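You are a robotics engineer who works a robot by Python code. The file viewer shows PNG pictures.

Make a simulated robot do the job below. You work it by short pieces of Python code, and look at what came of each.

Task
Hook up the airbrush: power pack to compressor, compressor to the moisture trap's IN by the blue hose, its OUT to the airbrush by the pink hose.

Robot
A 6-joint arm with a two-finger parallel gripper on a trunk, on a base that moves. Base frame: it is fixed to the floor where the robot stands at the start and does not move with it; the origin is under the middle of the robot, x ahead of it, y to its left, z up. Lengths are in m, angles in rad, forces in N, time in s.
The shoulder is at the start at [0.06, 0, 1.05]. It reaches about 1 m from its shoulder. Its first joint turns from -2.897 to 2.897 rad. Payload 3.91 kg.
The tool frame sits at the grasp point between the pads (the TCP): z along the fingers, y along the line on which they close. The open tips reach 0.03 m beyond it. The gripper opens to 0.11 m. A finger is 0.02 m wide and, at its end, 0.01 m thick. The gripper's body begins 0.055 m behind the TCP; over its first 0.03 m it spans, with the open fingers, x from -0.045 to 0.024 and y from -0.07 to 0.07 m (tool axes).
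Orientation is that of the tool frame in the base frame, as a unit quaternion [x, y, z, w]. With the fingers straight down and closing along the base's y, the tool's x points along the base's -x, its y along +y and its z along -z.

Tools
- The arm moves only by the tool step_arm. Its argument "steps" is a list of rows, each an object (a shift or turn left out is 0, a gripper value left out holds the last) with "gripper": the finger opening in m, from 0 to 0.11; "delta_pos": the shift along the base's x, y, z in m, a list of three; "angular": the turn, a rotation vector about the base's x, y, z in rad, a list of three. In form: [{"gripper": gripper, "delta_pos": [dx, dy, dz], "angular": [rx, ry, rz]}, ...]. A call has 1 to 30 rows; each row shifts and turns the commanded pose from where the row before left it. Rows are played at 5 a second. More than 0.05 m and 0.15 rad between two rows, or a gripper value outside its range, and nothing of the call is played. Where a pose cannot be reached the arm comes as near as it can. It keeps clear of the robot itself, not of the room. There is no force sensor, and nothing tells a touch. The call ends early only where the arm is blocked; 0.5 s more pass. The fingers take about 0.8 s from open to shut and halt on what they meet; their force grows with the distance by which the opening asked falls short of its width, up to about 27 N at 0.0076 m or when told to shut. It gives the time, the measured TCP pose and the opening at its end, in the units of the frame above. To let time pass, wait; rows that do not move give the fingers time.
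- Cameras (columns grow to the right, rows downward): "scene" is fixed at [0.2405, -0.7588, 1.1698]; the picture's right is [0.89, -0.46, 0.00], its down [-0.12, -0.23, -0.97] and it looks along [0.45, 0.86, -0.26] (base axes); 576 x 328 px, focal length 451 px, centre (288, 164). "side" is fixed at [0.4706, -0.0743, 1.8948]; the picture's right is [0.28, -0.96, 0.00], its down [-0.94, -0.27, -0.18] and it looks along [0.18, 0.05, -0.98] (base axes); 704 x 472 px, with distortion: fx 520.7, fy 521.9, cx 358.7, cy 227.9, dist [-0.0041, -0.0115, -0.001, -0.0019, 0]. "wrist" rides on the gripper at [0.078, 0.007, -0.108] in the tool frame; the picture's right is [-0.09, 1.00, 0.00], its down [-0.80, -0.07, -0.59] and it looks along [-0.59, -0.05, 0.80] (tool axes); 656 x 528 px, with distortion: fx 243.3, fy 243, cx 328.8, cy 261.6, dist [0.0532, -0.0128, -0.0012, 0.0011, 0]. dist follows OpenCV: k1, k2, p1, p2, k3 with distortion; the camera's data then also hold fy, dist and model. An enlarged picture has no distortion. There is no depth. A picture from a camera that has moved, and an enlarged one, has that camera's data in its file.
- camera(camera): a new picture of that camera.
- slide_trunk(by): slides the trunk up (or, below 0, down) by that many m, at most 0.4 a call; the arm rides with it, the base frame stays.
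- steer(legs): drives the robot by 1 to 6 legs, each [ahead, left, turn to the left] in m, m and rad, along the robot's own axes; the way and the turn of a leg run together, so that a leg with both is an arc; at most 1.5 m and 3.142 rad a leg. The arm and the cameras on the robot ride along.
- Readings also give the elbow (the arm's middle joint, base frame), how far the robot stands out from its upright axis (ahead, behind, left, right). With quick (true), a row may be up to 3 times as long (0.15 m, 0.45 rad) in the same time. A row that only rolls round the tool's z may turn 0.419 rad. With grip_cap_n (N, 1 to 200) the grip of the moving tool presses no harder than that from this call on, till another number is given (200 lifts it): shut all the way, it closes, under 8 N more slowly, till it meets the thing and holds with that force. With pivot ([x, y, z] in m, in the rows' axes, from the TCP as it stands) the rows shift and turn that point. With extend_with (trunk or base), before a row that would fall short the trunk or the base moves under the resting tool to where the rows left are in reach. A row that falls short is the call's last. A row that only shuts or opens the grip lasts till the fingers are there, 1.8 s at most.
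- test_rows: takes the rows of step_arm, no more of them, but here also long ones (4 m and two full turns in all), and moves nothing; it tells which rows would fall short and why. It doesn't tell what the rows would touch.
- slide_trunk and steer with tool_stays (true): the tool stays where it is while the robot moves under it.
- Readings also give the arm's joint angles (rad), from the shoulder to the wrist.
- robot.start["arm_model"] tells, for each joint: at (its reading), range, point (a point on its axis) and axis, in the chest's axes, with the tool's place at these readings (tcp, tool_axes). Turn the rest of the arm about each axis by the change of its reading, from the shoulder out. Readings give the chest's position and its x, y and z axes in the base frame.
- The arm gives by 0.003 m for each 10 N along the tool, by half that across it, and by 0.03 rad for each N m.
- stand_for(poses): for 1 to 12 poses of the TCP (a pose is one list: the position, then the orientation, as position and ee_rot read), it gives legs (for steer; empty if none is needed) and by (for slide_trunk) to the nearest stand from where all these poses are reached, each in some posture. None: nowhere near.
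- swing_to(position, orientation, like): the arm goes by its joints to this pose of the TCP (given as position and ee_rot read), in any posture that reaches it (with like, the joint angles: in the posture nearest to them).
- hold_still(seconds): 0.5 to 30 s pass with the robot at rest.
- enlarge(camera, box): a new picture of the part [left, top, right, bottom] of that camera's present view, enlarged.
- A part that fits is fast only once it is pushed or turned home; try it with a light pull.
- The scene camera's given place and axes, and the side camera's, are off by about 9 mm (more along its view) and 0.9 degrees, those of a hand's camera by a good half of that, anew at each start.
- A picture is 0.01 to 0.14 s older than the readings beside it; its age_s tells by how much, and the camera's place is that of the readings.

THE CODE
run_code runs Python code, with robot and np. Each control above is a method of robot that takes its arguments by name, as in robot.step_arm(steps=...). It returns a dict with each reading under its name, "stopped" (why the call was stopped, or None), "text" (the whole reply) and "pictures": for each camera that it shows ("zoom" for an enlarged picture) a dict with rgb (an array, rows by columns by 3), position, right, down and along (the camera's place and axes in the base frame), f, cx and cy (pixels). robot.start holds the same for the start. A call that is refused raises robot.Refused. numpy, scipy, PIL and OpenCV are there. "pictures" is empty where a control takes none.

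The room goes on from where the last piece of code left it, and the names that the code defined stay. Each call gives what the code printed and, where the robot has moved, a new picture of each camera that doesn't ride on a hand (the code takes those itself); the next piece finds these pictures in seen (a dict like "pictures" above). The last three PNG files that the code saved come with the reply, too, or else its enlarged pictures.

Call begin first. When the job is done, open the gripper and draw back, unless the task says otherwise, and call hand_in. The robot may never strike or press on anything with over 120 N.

Request:
begin()

```text
The code runs in /workdir/runs/start0.
t: 0.0
position: [0.2467, 0.4082, 1.0839]
ee_rot: [0.0, 1.0, -0.001, 0.0]
width: 0.1101
joint angles: [-1.286, 0.407, 0.0, 1.527, 0.0, 1.208, 1.286]
elbow: [0.0922, 0.1198, 1.4661]
trunk travel left (down, up): [-0.465, 0.075]
robot x, y, heading: [-0.0, -0.002, 0.002]
stands out: [0.292, 0.28, 0.478, 0.28]
chest position: [-0.0007, 0.0008, 1.0491]
chest axes: [[1.0, 0.0, 0.0], [0.0, 1.0, -0.0013], [0.0, 0.0013, 1.0]]
at 0 s; pictures: scene, side
```

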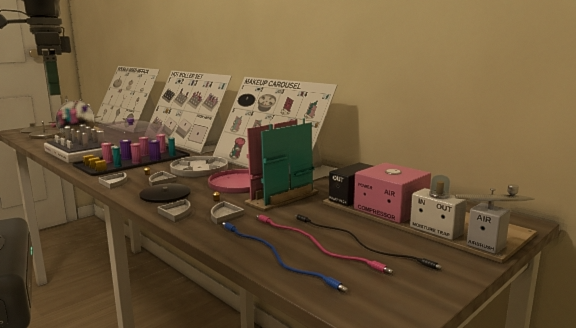

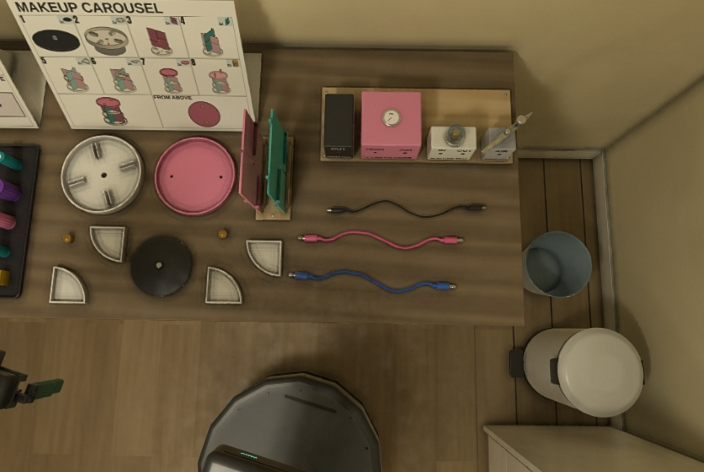

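```python
import pprint, numpy as np
from PIL import Image
st=robot.start
for k,v in st.items():
    if k!='pictures': print(k, v)
for k,v in st['pictures'].items():
    print(k,{a:b for a,b in v.items() if a!='rgb'})
def save(p,name):
    Image.fromarray(np.asarray(p['rgb']).astype(np.uint8)).save(name)
r=robot.enlarge(camera='scene',box=[320,150,540,270]); save(r['pictures']['zoom'],'a.png'); print(r['text'])
r=robot.enlarge(camera='side',box=[280,70,540,310]); save(r['pictures']['zoom'],'b.png'); print(r['text'])
r=robot.camera(camera='wrist'); save(r['pictures']['wrist'],'c.png'); print(r['text']); print({a:b for a,b in r['pictures']['wrist'].items() if a!='rgb'})
```

```text
stopped None
text t: 0.0
position: [0.2467, 0.4082, 1.0839]
ee_rot: [0.0, 1.0, -0.001, 0.0]
width: 0.1101
joint angles: [-1.286, 0.407, 0.0, 1.527, 0.0, 1.208, 1.286]
elbow: [0.0922, 0.1198, 1.4661]
trunk travel left (down, up): [-0.465, 0.075]
robot x, y, heading: [-0.0, -0.002, 0.002]
stands out: [0.292, 0.28, 0.478, 0.28]
chest position: [-0.0007, 0.0008, 1.0491]
chest axes: [[1.0, 0.0, 0.0], [0.0, 1.0, -0.0013], [0.0, 0.0013, 1.0]]
t 0.0
position [0.2467, 0.4082, 1.0839]
ee_rot [0.0, 1.0, -0.001, 0.0]
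width 0.1101
joint angles [-1.286, 0.407, 0.0, 1.527, 0.0, 1.208, 1.286]
elbow [0.0922, 0.1198, 1.4661]
trunk travel left (down, up) [-0.465, 0.075]
robot x, y, heading [-0.0, -0.002, 0.002]
stands out [0.292, 0.28, 0.478, 0.28]
chest position [-0.0007, 0.0008, 1.0491]
chest axes [[1.0, 0.0, 0.0], [0.0, 1.0, -0.0013], [0.0, 0.0013, 1.0]]
arm_model {'at': [-1.28683, 0.40649, 0.0, 1.52716, 0.0, 1.20777, 1.28683], 'range': [[-2.86234, 2.86234], [-1.46608, 2.05949], [0.0, 0.0], [0.03491, 2.6529], [-2.86234, 2.86234], [-2.00713, 2.00713], [-3.00197, 3.00197]], 'point': [[0.06, -0.0011, -0.1799], [0.06, -0.0013, 0.0001], [0.0743, 0.0475, 0.1187], [0.0948, 0.1172, 0.415], [0.12, 0.2037, 0.3275], [0.2466, 0.4053, 0.2408], [0.2466, 0.4054, 0.1708]], 'axis': [[0.0, 0.0013, -1.0], [-0.96, 0.2802, 0.0004], [0.0, 0.0, 0.0], [-0.96, 0.2802, 0.0004], [0.2619, 0.8979, -0.3538], [-0.9599, 0.2802, 0.0004], [0.0, 0.0015, -1.0]], 'slides': [False, False, False, False, False, False, False], 'tcp': [0.2466, 0.4056, 0.0358], 'tool_axes': [[-1.0, 0.0, 0.0], [0.0, 1.0, 0.0015], [0.0, 0.0015, -1.0]]}
scene {'position': array([ 0.2405, -0.7588,  1.1698]), 'right': array([ 0.8867, -0.4623,  0.    ]), 'down': array([-0.121 , -0.232 , -0.9652]), 'along': array([ 0.4462,  0.8558, -0.2617]), 'f': 450.6, 'cx': 288.0, 'cy': 164.0, 'age_s': 0.089}
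wrist {'position': array([0.1694, 0.4154, 1.1935]), 'right': array([ 0.0883,  0.9961, -0.0011]), 'down': array([ 0.801 , -0.0704,  0.5945]), 'along': array([ 0.5921, -0.0534, -0.8041]), 'f': 243.3, 'cx': 328.8, 'cy': 261.6, 'fy': 243.0, 'dist': array([ 0.0532, -0.0128, -0.0012,  0.0011,  0.    ]), 'model': 'radial', 'age_s': 0.049}
side {'position': array([ 0.4706, -0.0743,  1.8948]), 'right': array([ 0.2788, -0.9604,  0.    ]), 'down': array([-0.9439, -0.274 , -0.1843]), 'along': array([ 0.177 ,  0.0514, -0.9829]), 'f': 520.7, 'cx': 358.7, 'cy': 227.9, 'fy': 521.9, 'dist': array([-0.0041, -0.0115, -0.001 , -0.0019,  0.    ]), 'model': 'radial', 'age_s': 0.067}
2.62 times; it has an f, cx and cy of its own
1.97 times; it has an f, cx and cy of its own
taken
{'position': array([0.1694, 0.4154, 1.1935]), 'right': array([ 0.0883,  0.9961, -0.0011]), 'down': array([ 0.801 , -0.0704,  0.5945]), 'along': array([ 0.5921, -0.0534, -0.8041]), 'f': 243.3, 'cx': 328.8, 'cy': 261.6, 'fy': 243.0, 'dist': array([ 0.0532, -0.0128, -0.0012,  0.0011,  0.    ]), 'model': 'radial', 'age_s': 0.049}
at 0 s; pictures: a.png, b.png, c.png
```

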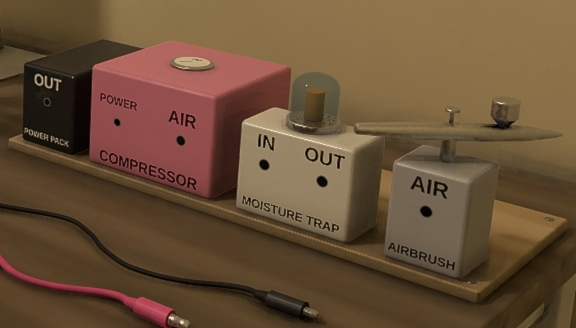

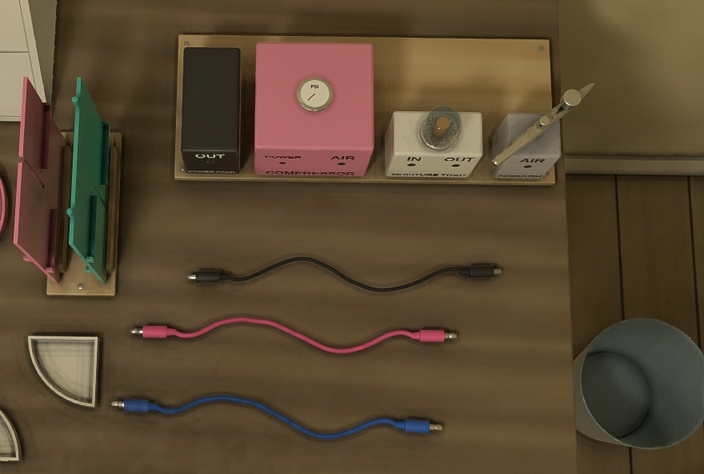

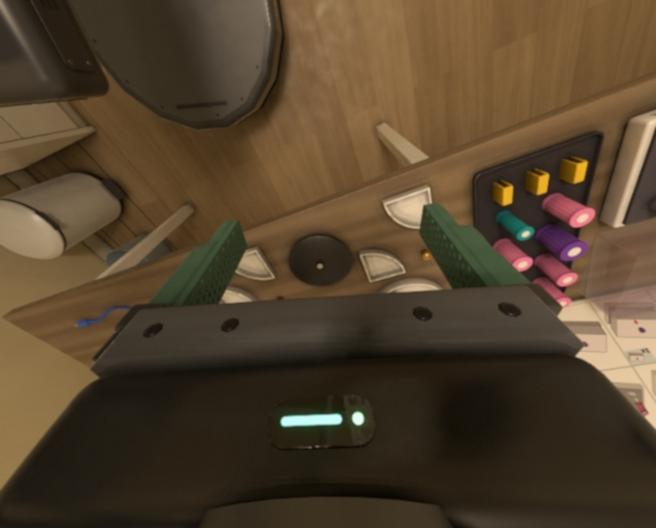

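```python
r=robot.enlarge(camera='side',box=[280,190,400,300]); save(r['pictures']['zoom'],'a.png'); zs1=r['pictures']['zoom']; print(r['text'])
r=robot.enlarge(camera='side',box=[400,190,520,300]); save(r['pictures']['zoom'],'b.png'); zs2=r['pictures']['zoom'];print(r['text'])
r=robot.enlarge(camera='scene',box=[210,190,460,310]); save(r['pictures']['zoom'],'c.png'); zs3=r['pictures']['zoom'];print(r['text'])
for z in (zs1,zs2,zs3): print({a:b for a,b in z.items() if a!='rgb'}, z['rgb'].shape)
```

```text
4.31 times; it has an f, cx and cy of its own
4.31 times; it has an f, cx and cy of its own
2.30 times; it has an f, cx and cy of its own
{'position': array([ 0.4706, -0.0743,  1.8948]), 'right': array([ 0.2788, -0.9604,  0.    ]), 'down': array([-0.9439, -0.274 , -0.1843]), 'along': array([ 0.177 ,  0.0514, -0.9829]), 'f': 2245.6, 'cx': 432.4, 'cy': 162.9, 'age_s': 0.067} (474, 704, 3)
{'position': array([ 0.4706, -0.0743,  1.8948]), 'right': array([ 0.2788, -0.9604,  0.    ]), 'down': array([-0.9439, -0.274 , -0.1843]), 'along': array([ 0.177 ,  0.0514, -0.9829]), 'f': 2242.2, 'cx': -85.5, 'cy': 162.7, 'age_s': 0.067} (474, 704, 3)
{'position': array([ 0.2405, -0.7588,  1.1698]), 'right': array([ 0.8867, -0.4623,  0.    ]), 'down': array([-0.121 , -0.232 , -0.9652]), 'along': array([ 0.4462,  0.8558, -0.2617]), 'f': 1038.2, 'cx': 179.7, 'cy': -34.1, 'age_s': 0.089} (328, 576, 3)
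at 0 s; pictures: a.png, b.png, c.png
```

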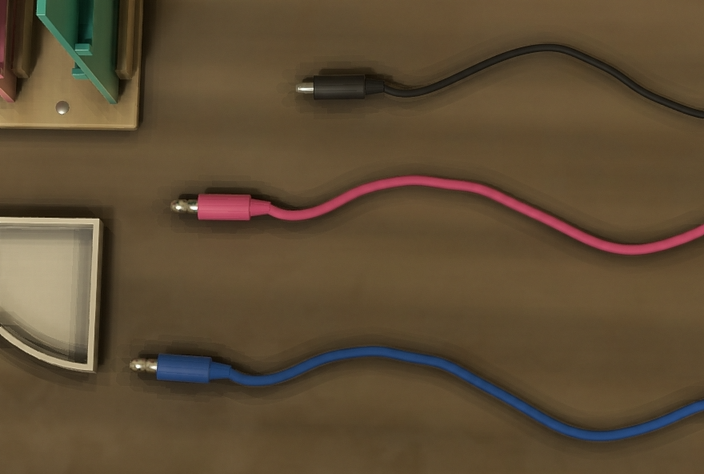

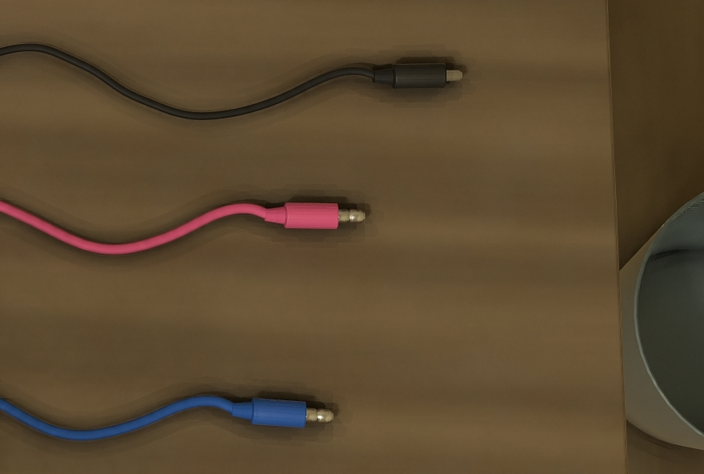

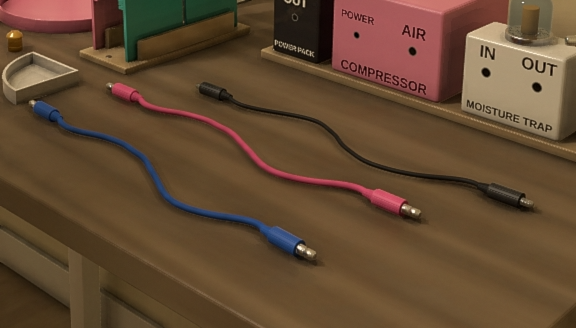

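```python
import cv2
from scipy.spatial.transform import Rotation as Rot
np.set_printoptions(precision=4,suppress=True)
def Kof(p): return np.array([[p['f'],0,p['cx']],[0,p.get('fy',p['f']),p['cy']],[0,0,1.]])
def Rof(p):
    M=np.array([p['right'],p['down'],p['along']],float)
    u,s,vt=np.linalg.svd(M); return u@vt
def ray(p,uv):
    d=np.asarray(p.get('dist',np.zeros(5)),float)
    x=cv2.undistortPoints(np.array([[uv]],float),Kof(p),d)[0,0]
    v=Rof(p).T@np.array([x[0],x[1],1.]); return np.array(p['position'],float),v/np.linalg.norm(v)
def proj(p,X):
    X=np.atleast_2d(np.asarray(X,float)); Xc=(X-p['position'])@Rof(p).T
    d=np.asarray(p.get('dist',np.zeros(5)),float)
    return cv2.projectPoints(Xc,np.zeros(3),np.zeros(3),Kof(p),d)[0][:,0]
def tri(rays):
    A=np.zeros((3,3));b=np.zeros(3)
    for o,v in rays:
        M=np.eye(3)-np.outer(v,v);A+=M;b+=M@o
    X=np.linalg.solve(A,b)
    return X,[round(float(np.linalg.norm((np.eye(3)-np.outer(v,v))@(X-o))),4) for o,v in rays]
def onz(p,uv,z):
    o,v=ray(p,uv); return o+v*(z-o[2])/v[2]
pts={'blkL':(zs1,(340,87),(211,90)),'pinkL':(zs1,(224,207),(124,92)),'blueL':(zs1,(183,368),(45,111)),
'blkR':(zs2,(420,75),(505,195)),'pinkR':(zs2,(311,215),(387,202)),'blueR':(zs2,(279,413),(284,241))}
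for k,(z,a,b) in pts.items(): print(k,*tri([ray(z,a),ray(zs3,b)]))
zp1=robot.enlarge(camera='side',box=[315,80,430,170])['pictures']['zoom']; save(zp1,'a.png')
zp2=robot.enlarge(camera='side',box=[420,80,535,170])['pictures']['zoom']; save(zp2,'b.png')
zp3=robot.enlarge(camera='scene',box=[320,150,540,270])['pictures']['zoom']
```

```text
blkL [0.6908 0.0384 0.8005] [0.0012, 0.0012]
pinkL [0.6173 0.0761 0.7986] [0.0007, 0.0007]
blueL [0.5362 0.0718 0.7969] [0.0002, 0.0002]
blkR [ 0.7808 -0.2474  0.8019] [0.0002, 0.0002]
pinkR [ 0.6975 -0.2129  0.8003] [0.0004, 0.0004]
blueR [ 0.5995 -0.2227  0.7992] [0.0014, 0.0014]
at 0 s; pictures: a.png, b.png
```

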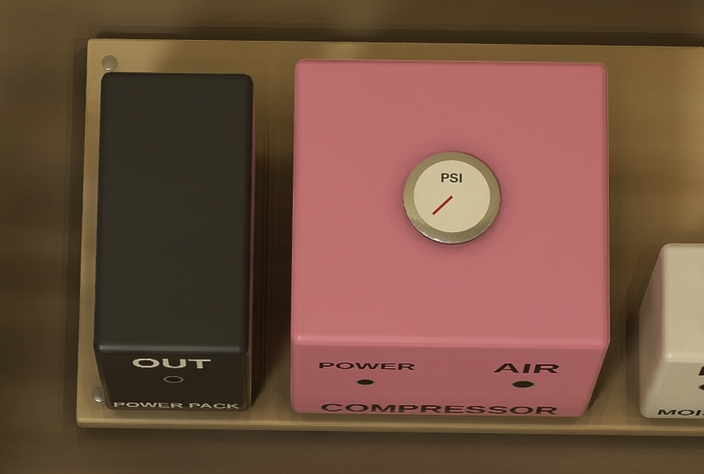

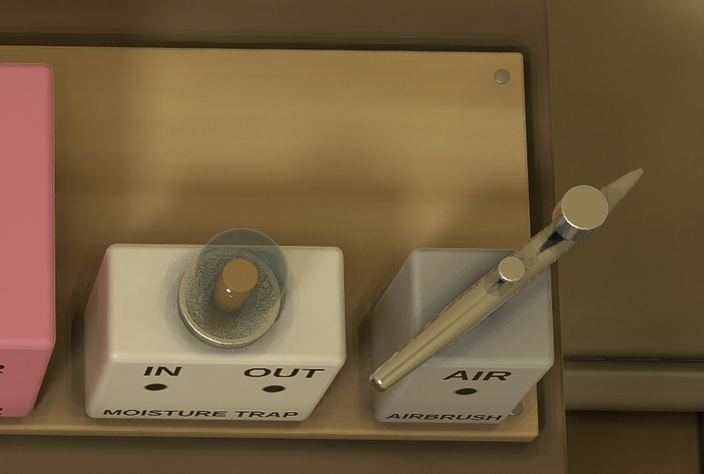

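```python
pp={'PP_OUT':(zp1,(173.5,379.5),(46.5,102)),'C_POW':(zp1,(365.5,382),(117,122.5)),'C_AIR':(zp1,(523,384),(180.5,140.5)),
'T_IN':(zp2,(156,387),(264,164.5)),'T_OUT':(zp2,(273.5,389),(322,181.5)),'A_AIR':(zp2,(465.5,391.5),(426.5,211.5)),
'Ctop_FR':(zp1,(609,342),(214,97)),'Ctop_FL':(zp1,(292,338),(91,69)),'ab_tail':(zp2,(376,384),(356,128)),'ab_cup':(zp2,(583,207),(506,100)),
'boardFR':(zp2,(537,437),(477,293))}
P0={}
for k,(z,a,b) in pp.items():
    X,e=tri([ray(z,a),ray(zp3,b)]);P0[k]=X;print(k,X,e)
d=P0['A_AIR']-P0['PP_OUT'];print(np.degrees(np.arctan2(d[1],d[0])))
sd=st['pictures']['side']
for uv in [(0,318),(522,324),(514,51),(256,220),(291,220),(283,110),(290,190)]: print(uv,onz(sd,uv,0.793))
```

```text
PP_OUT [0.8017 0.0663 0.8479] [0.0012, 0.0012]
C_POW [ 0.8224 -0.0076  0.8481] [0.0008, 0.0008]
C_AIR [ 0.8391 -0.0683  0.8487] [0.0005, 0.0005]
T_IN [ 0.8588 -0.1404  0.8493] [0.0002, 0.0002]
T_OUT [ 0.8712 -0.1857  0.8493] [0.0, 0.0]
A_AIR [ 0.8915 -0.2595  0.8499] [0.0003, 0.0003]
Ctop_FR [ 0.8482 -0.095   0.8917] [0.0017, 0.0017]
Ctop_FL [0.817  0.0224 0.8878] [0.002, 0.002]
ab_tail [ 0.8642 -0.2171  0.9011] [0.0002, 0.0002]
ab_cup [ 0.9432 -0.2713  0.9252] [0.0004, 0.0004]
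boardFR [ 0.8982 -0.3002  0.8059] [0.0002, 0.0002]
-74.58510670088529
(0, 318) [0.2761 0.6491 0.793 ]
(522, 324) [ 0.5685 -0.4008  0.793 ]
(514, 51) [ 1.1658 -0.2454  0.793 ]
(256, 220) [0.6238 0.2008 0.793 ]
(291, 220) [0.6449 0.1284 0.793 ]
(283, 110) [0.8798 0.2214 0.793 ]
(290, 190) [0.7078 0.1506 0.793 ]
at 0 s; pictures: none, as the robot has not moved
```

```python
wr=st['pictures']['wrist']
th=np.radians(15.4); U=np.array([np.cos(th),np.sin(th),0]); W=np.array([-np.sin(th),np.cos(th),0]); Z=np.array([0,0,1.])
def uw(X): X=np.asarray(X); return np.array([X@U,X@W,X[2]])
def xyz(a): return a[0]*U+a[1]*W+a[2]*Z
X,e=tri([ray(sd,(484,427)),ray(wr,(94,130))]);print('cab',uw(X),e)
X,e=tri([ray(sd,(512,362)),ray(wr,(118,190))]);print('pedal',uw(X),e)
for z in (0,0.4,0.8): print(z,uw(onz(sd,(484,427),z)))
sc=st['pictures']['scene']
print('green top',*tri([ray(sd,(273,110)),ray(sc,(311,123))]), *tri([ray(sd,(269,190)),ray(sc,(263,130))]))
X,e=tri([ray(zp2,(240,270)),ray(zp3,(316,90))]);print('filter top',uw(X),e)
X,e=tri([ray(zp2,(243,268)),ray(zp3,(316,76))]);print('bowl top',uw(X),e)
X,e=tri([ray(zp2,(512,269)),ray(zp3,(453,109))]);print('trigger top',uw(X),e)
for k in P0: print(k,uw(P0[k]))
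r=robot.enlarge(camera='side',box=[180,300,704,472]); save(r['pictures']['zoom'],'a.png')
```

```text
cab [ 0.1022 -0.6317  0.0171] [0.0044, 0.0044]
pedal [ 0.3243 -0.7269  0.0463] [0.007, 0.007]
0 [ 0.0947 -0.6361  0.    ]
0.4 [ 0.1663 -0.5433  0.4   ]
0.8 [ 0.2379 -0.4506  0.8   ]
green top [0.8035 0.1914 0.9765] [0.0031, 0.0031] [0.6544 0.1503 0.9789] [0.003, 0.003]
filter top [ 0.8172 -0.3862  0.9078] [0.0007, 0.0007]
bowl top [ 0.8142 -0.3859  0.9189] [0.0001, 0.0001]
trigger top [ 0.8154 -0.4867  0.9177] [0.0003, 0.0003]
PP_OUT [ 0.7905 -0.149   0.8479]
C_POW [ 0.7908 -0.2258  0.8481]
C_AIR [ 0.7908 -0.2886  0.8487]
T_IN [ 0.7907 -0.3634  0.8493]
T_OUT [ 0.7906 -0.4104  0.8493]
A_AIR [ 0.7906 -0.4869  0.8499]
Ctop_FR [ 0.7926 -0.3168  0.8917]
Ctop_FL [ 0.7936 -0.1954  0.8878]
ab_tail [ 0.7756 -0.4388  0.9011]
ab_cup [ 0.8373 -0.512   0.9252]
boardFR [ 0.7862 -0.5279  0.8059]
at 0 s; pictures: a.png
```

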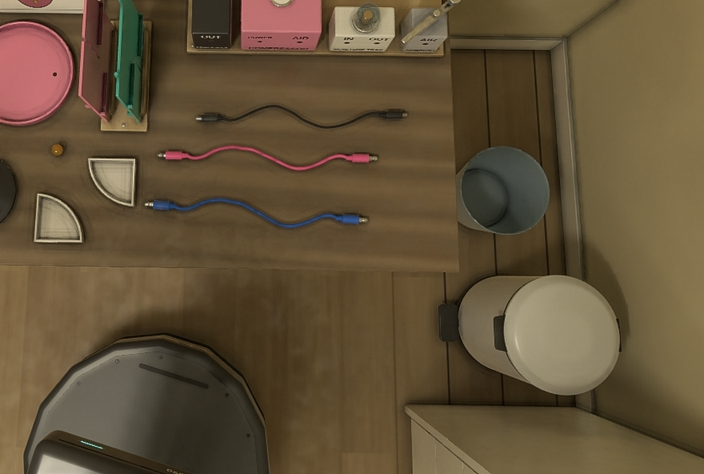

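```python
S={'r':st}
def upd(r):
    if 'position' in r: S['r']=r
    if r.get('stopped'): print('STOPPED',r['stopped'])
    return r
def cur(): return np.array(S['r']['position']),Rot.from_quat(S['r']['ee_rot'])
def Rtool(yaw,tilt=0.,roll=0.):
    # yaw (deg, from U, left positive) = heading of tool -x; tilt = fingers lean toward that heading
    R0=Rot.from_quat([0,1,0,0])
    return Rot.from_euler('z',th+np.radians(yaw))*Rot.from_euler('x',np.radians(roll))*Rot.from_euler('y',-np.radians(tilt))*R0
def rows_to(p0,R0,p1,R1,ds=0.03,da=0.12,g=None):
    dp=np.asarray(p1)-p0; rv=(R1*R0.inv()).as_rotvec()
    n=max(1,int(np.ceil(np.linalg.norm(dp)/ds)),int(np.ceil(np.linalg.norm(rv)/da)))
    rows=[{'delta_pos':(dp/n).tolist(),'angular':(rv/n).tolist()} for i in range(n)]
    if g is not None:
        for r in rows: r['gripper']=g
    return rows
def play(rows,**kw):
    r=None
    for i in range(0,len(rows),30):
        r=upd(robot.step_arm(steps=rows[i:i+30],**kw))
        if r.get('stopped'): print(r['text']); break
    return r
def goto(p1,R1=None,ds=0.03,da=0.12,g=None,**kw):
    p0,R0=cur()
    if R1 is None: R1=R0
    r=play(rows_to(p0,R0,p1,R1,ds,da,g),**kw)
    p,R=cur()
    print('at uw',uw(p),'err mm',np.round((uw(p)-uw(p1))*1000,1),'deg',np.round(np.degrees((R*R1.inv()).as_rotvec()),2),'w',r['width'],'t',r['t'])
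    return r
r=upd(robot.swing_to(position=[0.38,0.0,1.12],orientation=[0,1,0,0])); print(r['text'])
r=upd(robot.steer(legs=[[0,0,float(th)],[0,-0.19,0],[0.09,0,0]])); print(r['text'])
```

```text
t: 3.0
position: [0.3803, -0.0005, 1.1202]
ee_rot: [0.0, 1.0, 0.0, 0.0]
width: 0.1101
joint angles: [-0.204, 0.084, 0.0, 1.799, 0.0, 1.26, 0.204]
elbow: [0.0465, -0.0038, 1.4831]
trunk travel left (down, up): [-0.465, 0.075]
robot x, y, heading: [-0.0, -0.002, 0.002]
stands out: [0.425, 0.28, 0.28, 0.28]
chest position: [0.0005, -0.0001, 1.0504]
chest axes: [[1.0, 0.0, -0.0002], [0.0, 1.0, -0.0001], [0.0002, 0.0001, 1.0]]
t: 6.4
position: [0.5042, -0.0593, 1.1192]
ee_rot: [-0.135, 0.991, 0.0, 0.001]
width: 0.1101
joint angles: [-0.206, 0.084, 0.0, 1.798, -0.002, 1.26, 0.206]
elbow: [0.1823, -0.1473, 1.4814]
trunk travel left (down, up): [-0.465, 0.075]
robot x, y, heading: [0.1414, -0.1625, 0.269]
stands out: [0.426, 0.28, 0.28, 0.28]
chest position: [0.1382, -0.1597, 1.0494]
chest axes: [[0.9642, 0.265, -0.0004], [-0.265, 0.9642, -0.0001], [0.0004, 0.0002, 1.0]]
at 6 s; pictures: scene, side
```

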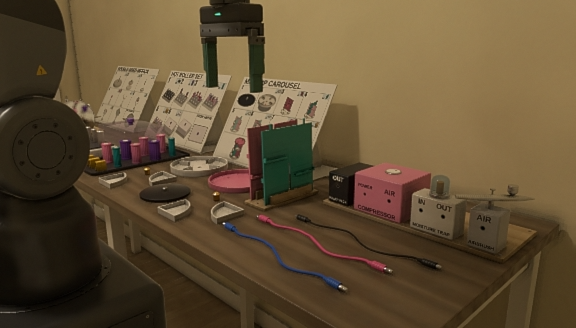

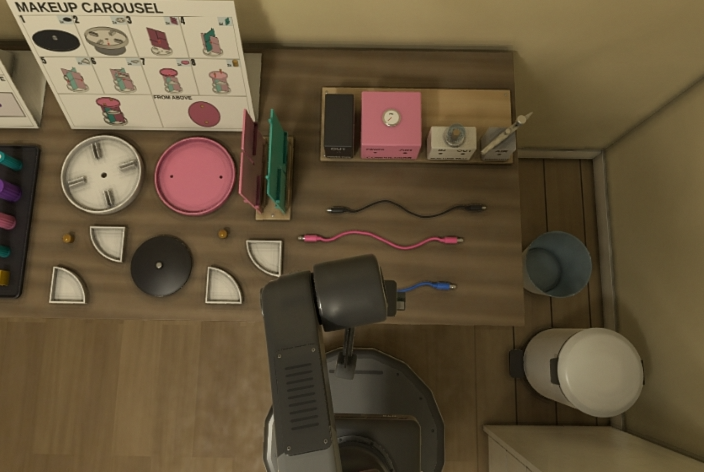

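```python
shots=[]
def shot(name=None):
    r=robot.camera(camera='wrist'); p=r['pictures']['wrist']
    p['tcp'],p['R']=cur(); p['width']=S['r']['width']
    shots.append(p)
    if name: save(p,name)
    return p
def zoom(cam,box,name=None):
    p=robot.enlarge(camera=cam,box=[int(b) for b in box])['pictures']['zoom']
    p['tcp'],p['R']=cur()
    if name: save(p,name)
    return p
goto(xyz([0.68,-0.31,0.93]),Rtool(0,20))
print(S['r']['text'])
p=shot('a.png'); print({a:b for a,b in p.items() if a!='rgb'})
print(proj(p,[P0[k] for k in list(P0)[:6]]))
zoom('scene',[250,0,530,260],'b.png');
```

```text
at uw [ 0.681  -0.3105  0.9281] err mm [ 1.  -0.5 -1.9] deg [-0.04  0.37 -0.23] w 0.1101 t 9.2
t: 9.2
position: [0.739, -0.1185, 0.9281]
ee_rot: [-0.13, 0.977, 0.023, 0.169]
width: 0.1101
joint angles: [0.117, 0.714, 0.0, 1.6, 0.086, 0.485, -0.183]
elbow: [0.4376, -0.1065, 1.4083]
joints allow a turn about the tool's z of: [3.142, -2.793]
trunk travel left (down, up): [-0.465, 0.075]
robot x, y, heading: [0.1416, -0.1625, 0.269]
stands out: [0.613, 0.28, 0.28, 0.28]
chest position: [0.1378, -0.1599, 1.0494]
chest axes: [[0.9642, 0.265, -0.0011], [-0.265, 0.9642, 0.0002], [0.0012, 0.0001, 1.0]]
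{'position': array([ 0.6317, -0.1406,  1.0047]), 'right': array([-0.1823,  0.9827,  0.0315]), 'down': array([0.553 , 0.076 , 0.8297]), 'along': array([ 0.813 ,  0.1686, -0.5573]), 'f': 243.3, 'cx': 328.8, 'cy': 261.6, 'fy': 243.0, 'dist': array([ 0.0532, -0.0128, -0.0012,  0.0011,  0.    ]), 'model': 'radial', 'age_s': 0.039, 'tcp': array([ 0.739 , -0.1185,  0.9281]), 'R': Rotation.from_matrix(array([[-0.9091, -0.2617,  0.3241],
                            [-0.2461,  0.9652,  0.0888],
                            [-0.336 ,  0.001 , -0.9419]])), 'width': 0.1101}
[[488.7036 242.077 ]
 [413.0344 248.237 ]
 [354.6085 253.1863]
 [287.4586 258.5697]
 [245.8533 261.655 ]
 [178.1753 267.0043]]
at 9 s; pictures: scene, side, a.png, b.png
```

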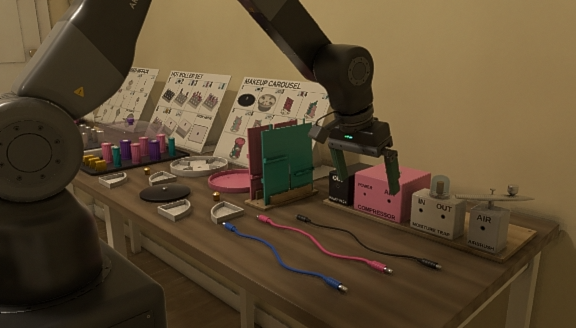

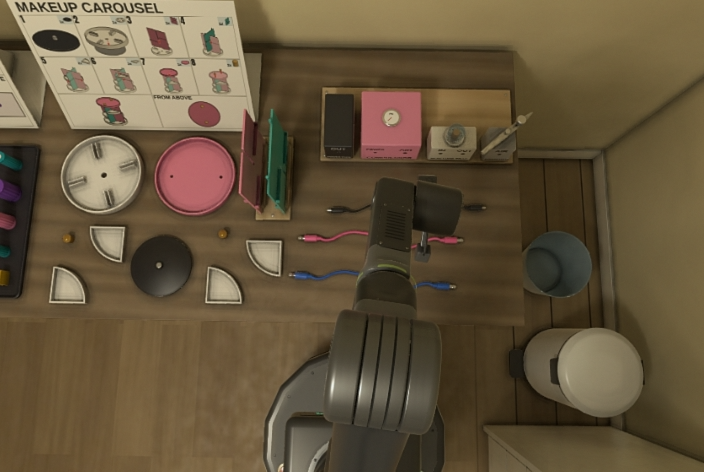

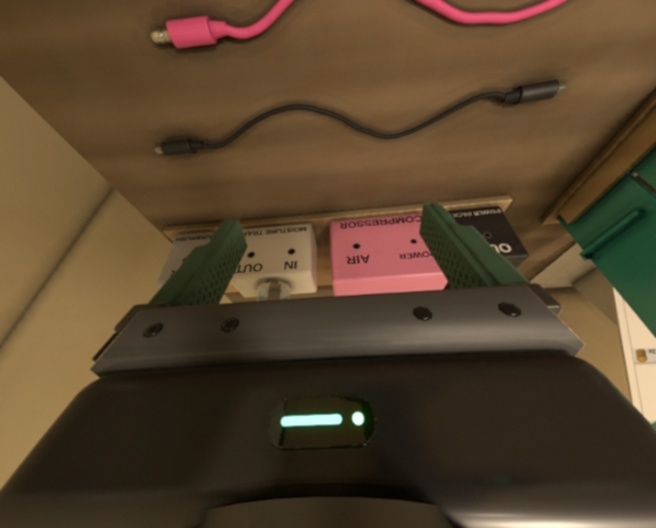

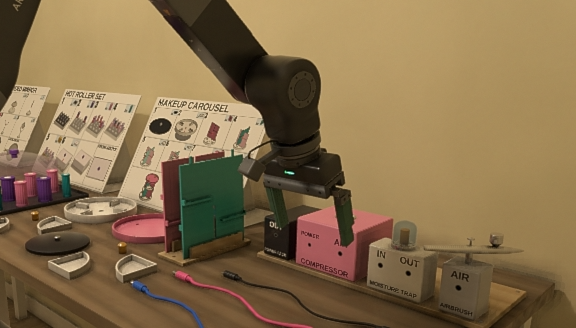

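```python
import time
def zat(cam,uv,half=(54,44),name=None):
    return zoom(cam,[uv[0]-half[0],uv[1]-half[1],uv[0]+half[0],uv[1]+half[1]],name)
t0=time.time()
z1=zat('wrist',(385,243),name='a.png'); print(time.time()-t0,{a:b for a,b in z1.items() if a!='rgb'},z1['rgb'].shape)
z2=zat('wrist',(488,236),name='b.png'); print({a:b for a,b in z2.items() if a!='rgb'})
z3=zat('wrist',(195,45),name='c.png'); print({a:b for a,b in z3.items() if a!='rgb'})
```

```text
0.8698368072509766 {'position': array([ 0.6317, -0.1406,  1.0047]), 'right': array([-0.1823,  0.9827,  0.0315]), 'down': array([0.553 , 0.076 , 0.8297]), 'along': array([ 0.813 ,  0.1686, -0.5573]), 'f': 1461.7, 'cx': -6.0, 'cy': 374.5, 'age_s': 0.039, 'tcp': array([ 0.739 , -0.1185,  0.9281]), 'R': Rotation.from_matrix(array([[-0.9091, -0.2617,  0.3241],
                            [-0.2461,  0.9652,  0.0888],
                            [-0.336 ,  0.001 , -0.9419]]))} (527, 656, 3)
{'position': array([ 0.6317, -0.1406,  1.0047]), 'right': array([-0.1823,  0.9827,  0.0315]), 'down': array([0.553 , 0.076 , 0.8297]), 'along': array([ 0.813 ,  0.1686, -0.5573]), 'f': 1476.3, 'cx': -611.9, 'cy': 416.2, 'age_s': 0.039, 'tcp': array([ 0.739 , -0.1185,  0.9281]), 'R': Rotation.from_matrix(array([[-0.9091, -0.2617,  0.3241],
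                            [-0.2461,  0.9652,  0.0888],
                            [-0.336 ,  0.001 , -0.9419]]))}
{'position': array([ 0.6317, -0.1406,  1.0047]), 'right': array([-0.1823,  0.9827,  0.0315]), 'down': array([0.553 , 0.076 , 0.8297]), 'along': array([ 0.813 ,  0.1686, -0.5573]), 'f': 1532.9, 'cx': 1138.3, 'cy': 1570.6, 'age_s': 0.039, 'tcp': array([ 0.739 , -0.1185,  0.9281]), 'R': Rotation.from_matrix(array([[-0.9091, -0.2617,  0.3241],
                            [-0.2461,  0.9652,  0.0888],
                            [-0.336 ,  0.001 , -0.9419]]))}
at 9 s; pictures: a.png, b.png, c.png
```

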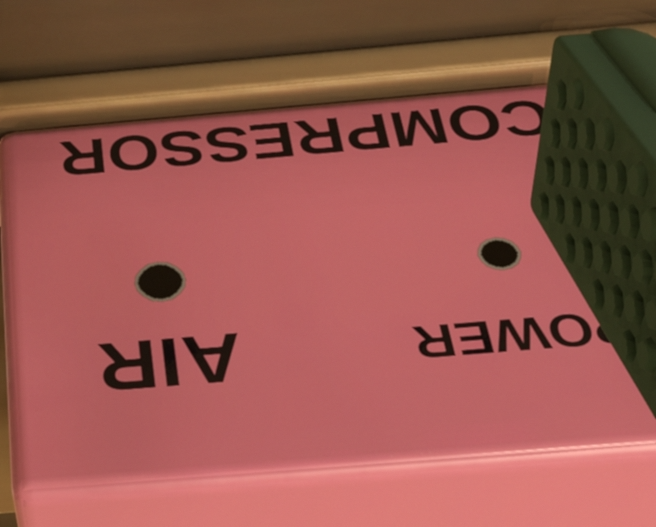

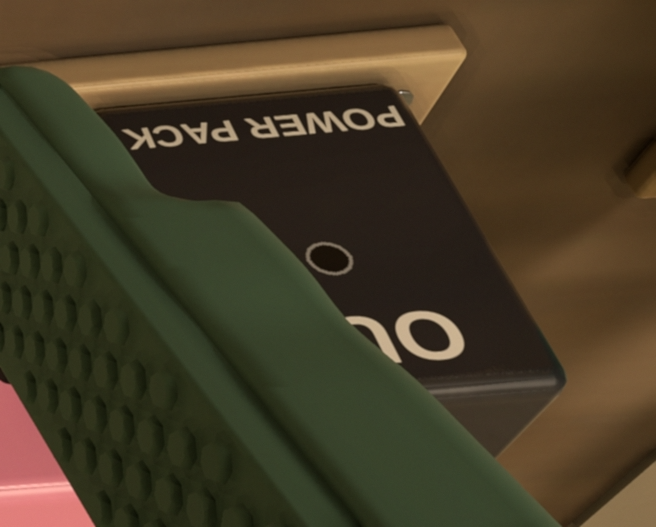

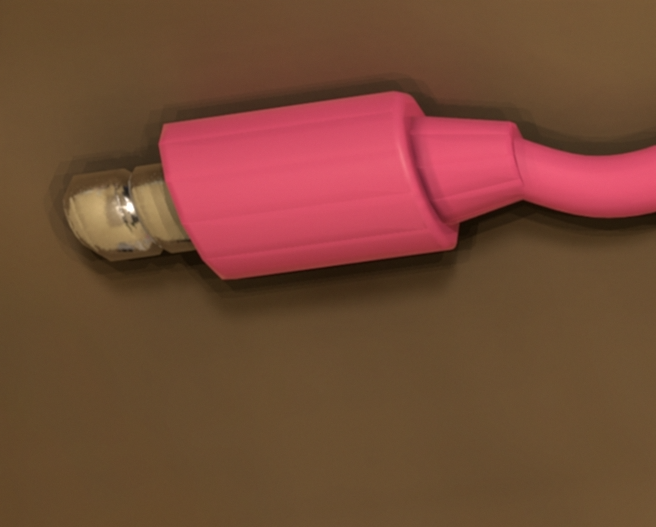

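```python
from scipy import ndimage as ndi
from scipy.optimize import least_squares, minimize
names=['PP_OUT','C_POW','C_AIR','T_IN','T_OUT','A_AIR']
rad={k:(0.0031 if k in('PP_OUT','C_POW') else 0.0038) for k in names}
def warp(p,C,e1,e2,half=0.015,res=1e-4,half2=None):
    n=int(round(half/res)); m=n if half2 is None else int(round(half2/res))
    A,B=np.meshgrid(np.arange(-n,n+1)*res,np.arange(-m,m+1)*res)
    X=C+A[...,None]*e1+B[...,None]*e2
    Xc=(X.reshape(-1,3)-p['position'])@Rof(p).T
    if 'dist' in p: uv=proj(p,X.reshape(-1,3))
    else: uv=Xc[:,:2]/Xc[:,2:]*p['f']+[p['cx'],p['cy']]
    uv=uv.reshape(A.shape+(2,)).astype(np.float32)+np.float32(OFF)
    return cv2.remap(np.asarray(p['rgb']).astype(np.uint8),uv[...,0],uv[...,1],cv2.INTER_LINEAR)
OFF=0.0
def findport(p,C,r0,half=0.016):
    im=warp(p,C,-W,-Z,half); g=np.log(im.astype(float).mean(2)+8); n=(g.shape[0]-1)//2
    g=ndi.gaussian_filter(g,1.2)
    best=None
    for r in np.arange(r0*1e4-3,r0*1e4+3.1,1.5):
        m=int(r+8); yy,xx=np.mgrid[-m:m+1,-m:m+1]; d=np.hypot(xx,yy)
        ko=((d>r+1)&(d<r+4)).astype(float); ki=((d<r-1)).astype(float)
        k=ko/ko.sum()-ki/ki.sum()
        s=cv2.filter2D(g,-1,k); s[:m]=-9;s[-m:]=-9;s[:,:m]=-9;s[:,-m:]=-9
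        i=np.unravel_index(s.argmax(),s.shape)
        if best is None or s[i]>best[0]: best=(s[i],i[1],i[0],r)
    s,x,y,r=best
    gl=ndi.gaussian_filter(im.astype(float).mean(2),1.0)
    for it in range(2):
        pts=[]
        for a in np.linspace(0,2*np.pi,48,endpoint=False):
            rr=np.arange(r-7,r+7,0.25); v=ndi.map_coordinates(gl,[y+rr*np.sin(a),x+rr*np.cos(a)],order=1)
            lo=v[:4].mean(); dv=np.gradient(v); j=np.argmax(v>lo+20) if (v>lo+20).any() else dv.argmax()
            pts.append((x+rr[j]*np.cos(a),y+rr[j]*np.sin(a)))
        pts=np.array(pts)
        f=least_squares(lambda q:np.hypot(pts[:,0]-q[0],pts[:,1]-q[1])-q[2],[x,y,r],loss='soft_l1',f_scale=0.7)
        x,y,r=f.x
    rms=np.sqrt(np.mean(f.fun**2))
    X=C-W*(x-n)*1e-4-Z*(y-n)*1e-4
    vis=im.copy(); cv2.circle(vis,(int(round(x)),int(round(y))),int(round(r)),(0,255,0),1)
    return dict(X=X,uv=proj(p,X)[0],score=s,r=r*1e-4,rms=rms,vis=vis)
for z,k in((z1,'C_AIR'),(z1,'C_POW'),(z2,'PP_OUT')):
    d=findport(z,P0[k],rad[k]); print(k,uw(d['X']-P0[k])*1000,d['uv'],d['score'],d['r'],d['rms'])
cal=[]
def calview(ks=names,Pe=None):
    Pe=Pe or P0
    p=shot(); v={'full':p,'obs':{}}
    for k in ks:
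        uv=proj(p,Pe[k])[0]
        Xc=Rof(p)@(Pe[k]-p['position'])
        if Xc[2]<0.03 or not(40<uv[0]<616 and 30<uv[1]<292): continue
        c=(min(max(uv[0],55),601),max(uv[1],45))
        z=zat('wrist',c); d=findport(z,Pe[k],rad[k]); d['z']=z
        v['obs'][k]=d
        print('  ',k,np.round(uv),np.round(uw(d['X']-Pe[k])*1000,1),round(d['score'],2),round(d['r']*1000,2),round(d['rms'],2))
    print('   cam in tool',p['R'].inv().apply(p['position']-p['tcp']))
    cal.append(v); return v
calview()
for pos,o in [([0.66,-0.24,0.87],(0,25,0)),([0.72,-0.20,0.88],(0,20,0)),([0.72,-0.39,0.88],(0,20,0))]:
    goto(xyz(pos),Rtool(*o)); calview()
def sheet(vs,name):
    rows=[]
    for v in vs:
        rows.append(np.hstack([cv2.resize(v['obs'][k]['vis'],(160,160)) if k in v['obs'] else np.zeros((160,160,3),np.uint8) for k in names]))
    Image.fromarray(np.vstack(rows)).save(name)
sheet(cal,'a.png'); save(cal[-1]['full'],'b.png')
```

```text
C_AIR [ 0.      2.8792 -9.6003] [159.6689 281.1333] 1.3377902205911698 0.003763344846155491 0.7138902748823398
C_POW [-0.      2.5273 -9.3883] [498.8285 253.1992] 1.3918295871636681 0.0029365396038146473 0.5373184595825894
PP_OUT [-0.      2.184  -9.5787] [328.8857 258.0454] 1.3495274095052747 0.0029473410863115283 0.6099451782108346
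   PP_OUT [489. 242.] [-0.   2.2 -9.5] 1.35 2.95 0.6
   C_POW [413. 248.] [-0.   2.5 -9.4] 1.39 2.94 0.53
   C_AIR [355. 253.] [ 0.   2.9 -9.6] 1.34 3.77 0.7
   T_IN [287. 259.] [-0.   3.8 -9.6] 1.19 3.84 0.68
   T_OUT [246. 262.] [-0.   4.5 -9.3] 1.16 3.85 0.62
   A_AIR [178. 267.] [-0.  -5.4  6.8] 0.22 3.07 3.75
   cam in tool [ 0.0772  0.0068 -0.1089]
at uw [ 0.658  -0.2391  0.8718] err mm [-2.   0.9  1.8] deg [-0.24  0.04 -0.03] w 0.1101 t 11.2
   cam in tool [ 0.0763  0.0052 -0.1085]
at uw [ 0.7214 -0.2001  0.88  ] err mm [ 1.4 -0.1  0. ] deg [ 0.11 -0.34  0.14] w 0.1101 t 12.3
   PP_OUT [396. 267.] [-0.   3.  -9.2] 1.42 2.97 0.49
   C_POW [306. 274.] [-0.   3.9 -9.2] 1.12 3.09 0.41
   C_AIR [234. 279.] [-0.   4.8 -9.5] 1.07 3.9 0.66
   T_IN [149. 286.] [ 0.   6.6 -9.7] 1.14 3.86 0.63
   T_OUT [ 95. 289.] [ 0.   7.7 -9.5] 1.09 3.86 0.64
   cam in tool [ 0.0774  0.0066 -0.1089]
at uw [ 0.7177 -0.3908  0.881 ] err mm [-2.3 -0.8  1. ] deg [0.51 0.08 0.21] w 0.1101 t 14.8
   C_POW [536. 260.] [ -0.    0.1 -10.9] 1.44 2.98 0.57
   C_AIR [455. 266.] [-0.  -9.1  8.1] 0.34 3.23 4.54
   T_IN [365. 273.] [  0.    1.1 -11.3] 1.36 3.79 0.64
   T_OUT [311. 277.] [  0.    1.9 -11.1] 1.15 3.86 0.63
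   A_AIR [224. 284.] [ 0.  11.5  7.7] 0.5 3.44 3.97
   cam in tool [ 0.0771  0.0078 -0.1071]
at 15 s; pictures: scene, side, a.png, b.png
```

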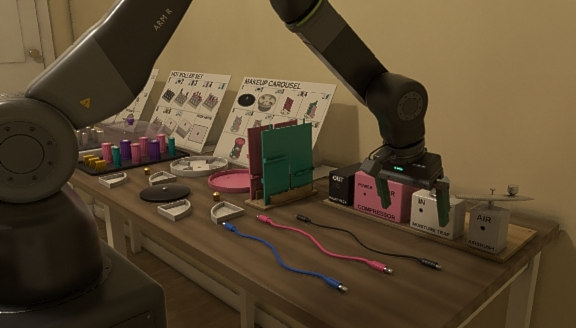

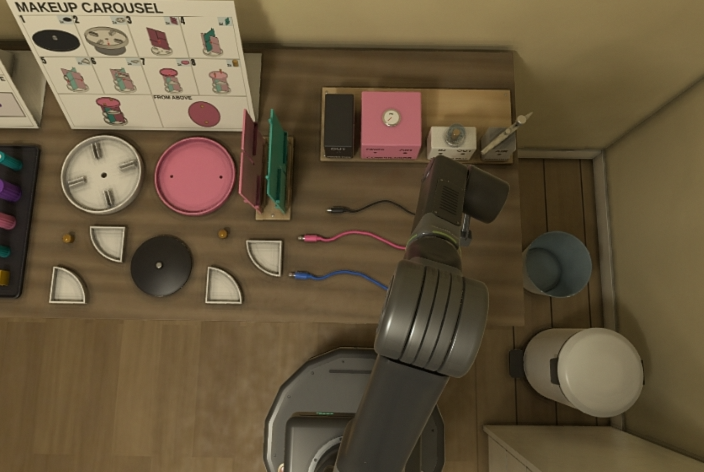

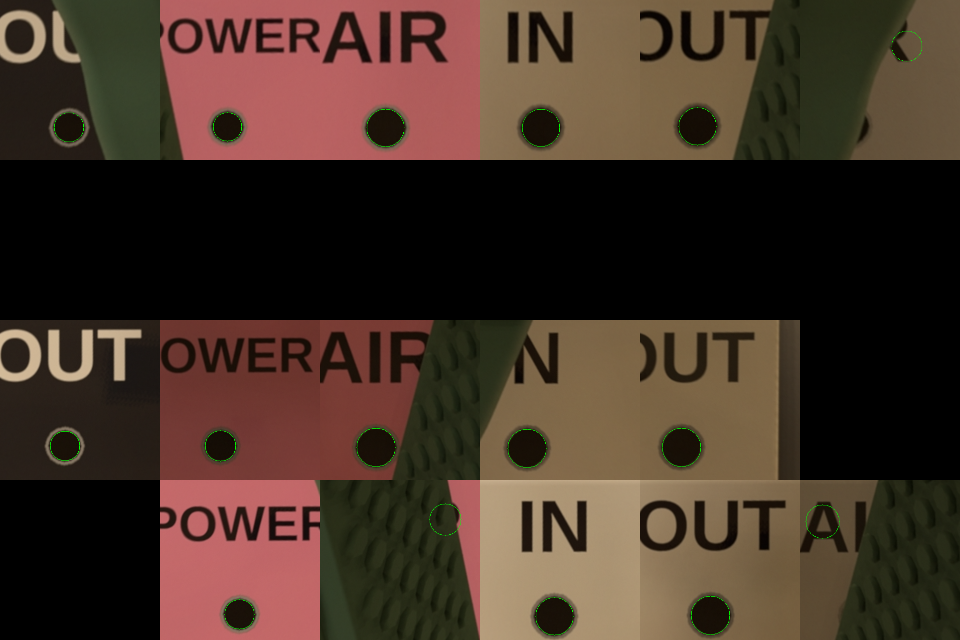

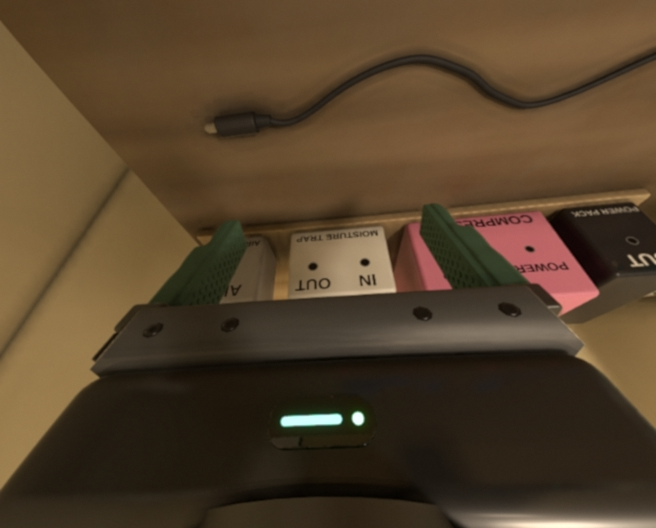

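```python
P1={k:P0[k]+xyz([-0.003,0.003,-0.010]) for k in names}
for pos,o in [([0.73,-0.45,0.89],(0,15,0)),([0.72,-0.33,0.89],(-30,10,0)),([0.71,-0.30,0.90],(30,10,0)),([0.74,-0.27,0.94],(0,0,0)),([0.70,-0.27,0.90],(0,15,18)),([0.70,-0.33,0.90],(0,15,-18)),([0.745,-0.30,0.875],(0,20,0)),([0.745,-0.385,0.875],(0,20,0)),([0.70,-0.36,0.97],(0,10,0)),([0.62,-0.30,0.93],(0,15,0))]:
    goto(xyz(pos),Rtool(*o)); calview(Pe=P1)
sheet(cal[4:9],'a.png'); sheet(cal[9:],'b.png')
```

```text
at uw [ 0.7307 -0.4494  0.8891] err mm [ 0.7  0.6 -0.9] deg [-0.51 -0.15  0.07] w 0.1101 t 15.9
   C_AIR [540. 242.] [-0.  -7.5  2.9] 1.35 3.75 0.75
   T_IN [441. 249.] [ 0.  -6.1  9.2] 0.33 3.1 4.08
   T_OUT [383. 252.] [-0.  -4.3  3.4] 1.42 3.71 0.67
   A_AIR [294. 259.] [-0.  -1.3  3.5] 1.06 3.8 0.65
   cam in tool [ 0.0778  0.0066 -0.1078]
at uw [ 0.7211 -0.3282  0.892 ] err mm [1.1 1.8 2. ] deg [ 0.08  0.27 -0.39] w 0.1101 t 17.2
   C_POW [516. 192.] [ 0.  -0.6  6.1] 1.41 2.89 0.52
   C_AIR [422. 236.] [0.  0.6 6.7] 0.32 3.05 3.4
   T_IN [342. 274.] [-0.   6.   6.1] 1.2 3.72 0.67
   cam in tool [ 0.0777  0.0064 -0.1072]
at uw [ 0.7098 -0.3007  0.9005] err mm [-0.2 -0.7  0.5] deg [0.01 0.04 0.21] w 0.1101 t 19.4
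   C_POW [364. 285.] [-0.  -6.3  5.4] 1.33 2.84 0.57
   C_AIR [307. 269.] [-0.  -4.3  5.2] 1.36 3.67 0.7
   T_IN [223. 245.] [ -0.   -7.8 -11.5] 0.13 3.21 4.5
   T_OUT [157. 226.] [-0.   0.8  5.5] 1.25 3.74 0.66
   cam in tool [ 0.0765  0.0067 -0.1061]
at uw [ 0.7399 -0.2712  0.9379] err mm [-0.1 -1.2 -2.1] deg [-0.08 -0.24 -0.23] w 0.1101 t 21.6
   PP_OUT [465. 226.] [ 0.  -0.9 -6.5] 0.2 3.36 4.36
   C_POW [383. 234.] [-0.  -2.  11.7] 1.27 2.79 0.79
   C_AIR [319. 239.] [-0.   0.9 11.8] 1.18 3.58 0.87
   T_IN [245. 245.] [ 0.   5.7 12.1] 0.91 3.14 3.18
   T_OUT [199. 248.] [-0.  -2.6 -0.8] 0.24 3.73 3.7
   A_AIR [124. 254.] [-0.  12.5 12.3] 0.24 3.12 3.98
   cam in tool [ 0.0771  0.0066 -0.1094]
at uw [ 0.6993 -0.2695  0.9013] err mm [-0.7  0.5  1.3] deg [-0.01 -0.16  0.21] w 0.1101 t 22.9
   PP_OUT [428. 231.] [-0.  -6.  -0.4] 0.16 2.32 3.97
   C_POW [360. 254.] [ 0.  -2.5  3.1] 1.39 2.89 0.49
   C_AIR [301. 274.] [ 0.  -1.   2.6] 1.23 3.76 0.65
   cam in tool [ 0.0765  0.0054 -0.1073]
at uw [ 0.7014 -0.3301  0.8995] err mm [ 1.4 -0.1 -0.5] deg [ 0.4   0.23 -0.15] w 0.1101 t 24.4
   C_POW [479. 289.] [-0.   4.1 -5. ] 0.17 2.88 4.09
   C_AIR [402. 276.] [-0.  -1.   2.3] 1.32 3.79 0.66
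   T_IN [325. 263.] [0.  0.9 2.4] 1.15 3.8 0.66
   T_OUT [282. 255.] [-0.   2.2  2.7] 1.09 3.81 0.6
   A_AIR [219. 245.] [ -0.  -11.7  -7.2] 0.09 3.33 3.92
   cam in tool [ 0.079   0.0063 -0.109 ]
at uw [ 0.7439 -0.3015  0.876 ] err mm [-1.1 -1.5  1. ] deg [-0.09 -0.23 -0.14] w 0.1101 t 25.5
   PP_OUT [546. 234.] [-0.  -3.2  1.8] 1.41 2.93 0.54
   C_POW [434. 243.] [ -0.   -6.4 -10. ] 0.34 2.39 3.67
   C_AIR [351. 250.] [-0.   0.7  1.6] 1.18 3.82 0.65
   T_IN [256. 257.] [-0.   3.5  1.6] 1.05 3.83 0.64
   T_OUT [197. 262.] [  0.   -4.3 -11.4] 0.16 3.77 4.3
   A_AIR [101. 269.] [-0.   9.4  1.8] 0.82 3.76 0.62
   cam in tool [ 0.0777  0.0084 -0.1071]
at uw [ 0.7456 -0.3842  0.8726] err mm [ 0.6  0.8 -2.4] deg [-0.05 -0.13  0.24] w 0.1101 t 26.5
   C_POW [560. 235.] [-0.  -7.5  1.6] 1.42 2.94 0.51
   C_AIR [467. 243.] [-0.   8.5 -8.9] 0.15 3.4 3.54
   T_IN [365. 251.] [-0.  -3.2  1.4] 1.2 3.78 0.64
   T_OUT [303. 255.] [-0.  -1.3  1.7] 1.06 3.83 0.62
   A_AIR [205. 262.] [-0.  10.3 11.7] 0.12 3.11 4.06
   cam in tool [ 0.0772  0.0053 -0.1085]
at uw [ 0.6987 -0.3602  0.9709] err mm [-1.3 -0.2  0.9] deg [-0.12  0.26  0.06] w 0.1101 t 27.7
   PP_OUT [526. 215.] [ 0.  -4.9  6.7] 1.18 2.85 0.82
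   C_POW [453. 222.] [-0.  12.1 10.8] 0.18 2.58 3.77
   C_AIR [397. 227.] [-0.  -2.   6.9] 1.39 3.63 0.85
   T_IN [333. 232.] [-0.   0.1  7.3] 1.35 3.68 0.77
   T_OUT [293. 235.] [0.  1.6 7.7] 1.4 3.63 0.8
   A_AIR [230. 240.] [-0.  11.9 -8.8] 0.11 3.15 3.98
   cam in tool [ 0.077   0.0078 -0.108 ]
at uw [ 0.6208 -0.2999  0.93  ] err mm [0.8 0.1 0. ] deg [-0.21  0.25 -0.01] w 0.1101 t 28.9
   PP_OUT [459. 277.] [ -0.  -11.4  -2.2] 0.17 2.24 4.24
   C_POW [397. 281.] [ 0.  -0.7  2.4] 1.39 2.89 0.55
   C_AIR [349. 284.] [-0.  -0.1  2.1] 1.39 3.72 0.68
   T_IN [293. 288.] [0. 1. 2.] 1.25 3.77 0.65
   T_OUT [258. 291.] [-0.   1.7  2.2] 1.13 3.82 0.65
   cam in tool [ 0.0788  0.0069 -0.1089]
at 29 s; pictures: scene, side, a.png, b.png
```

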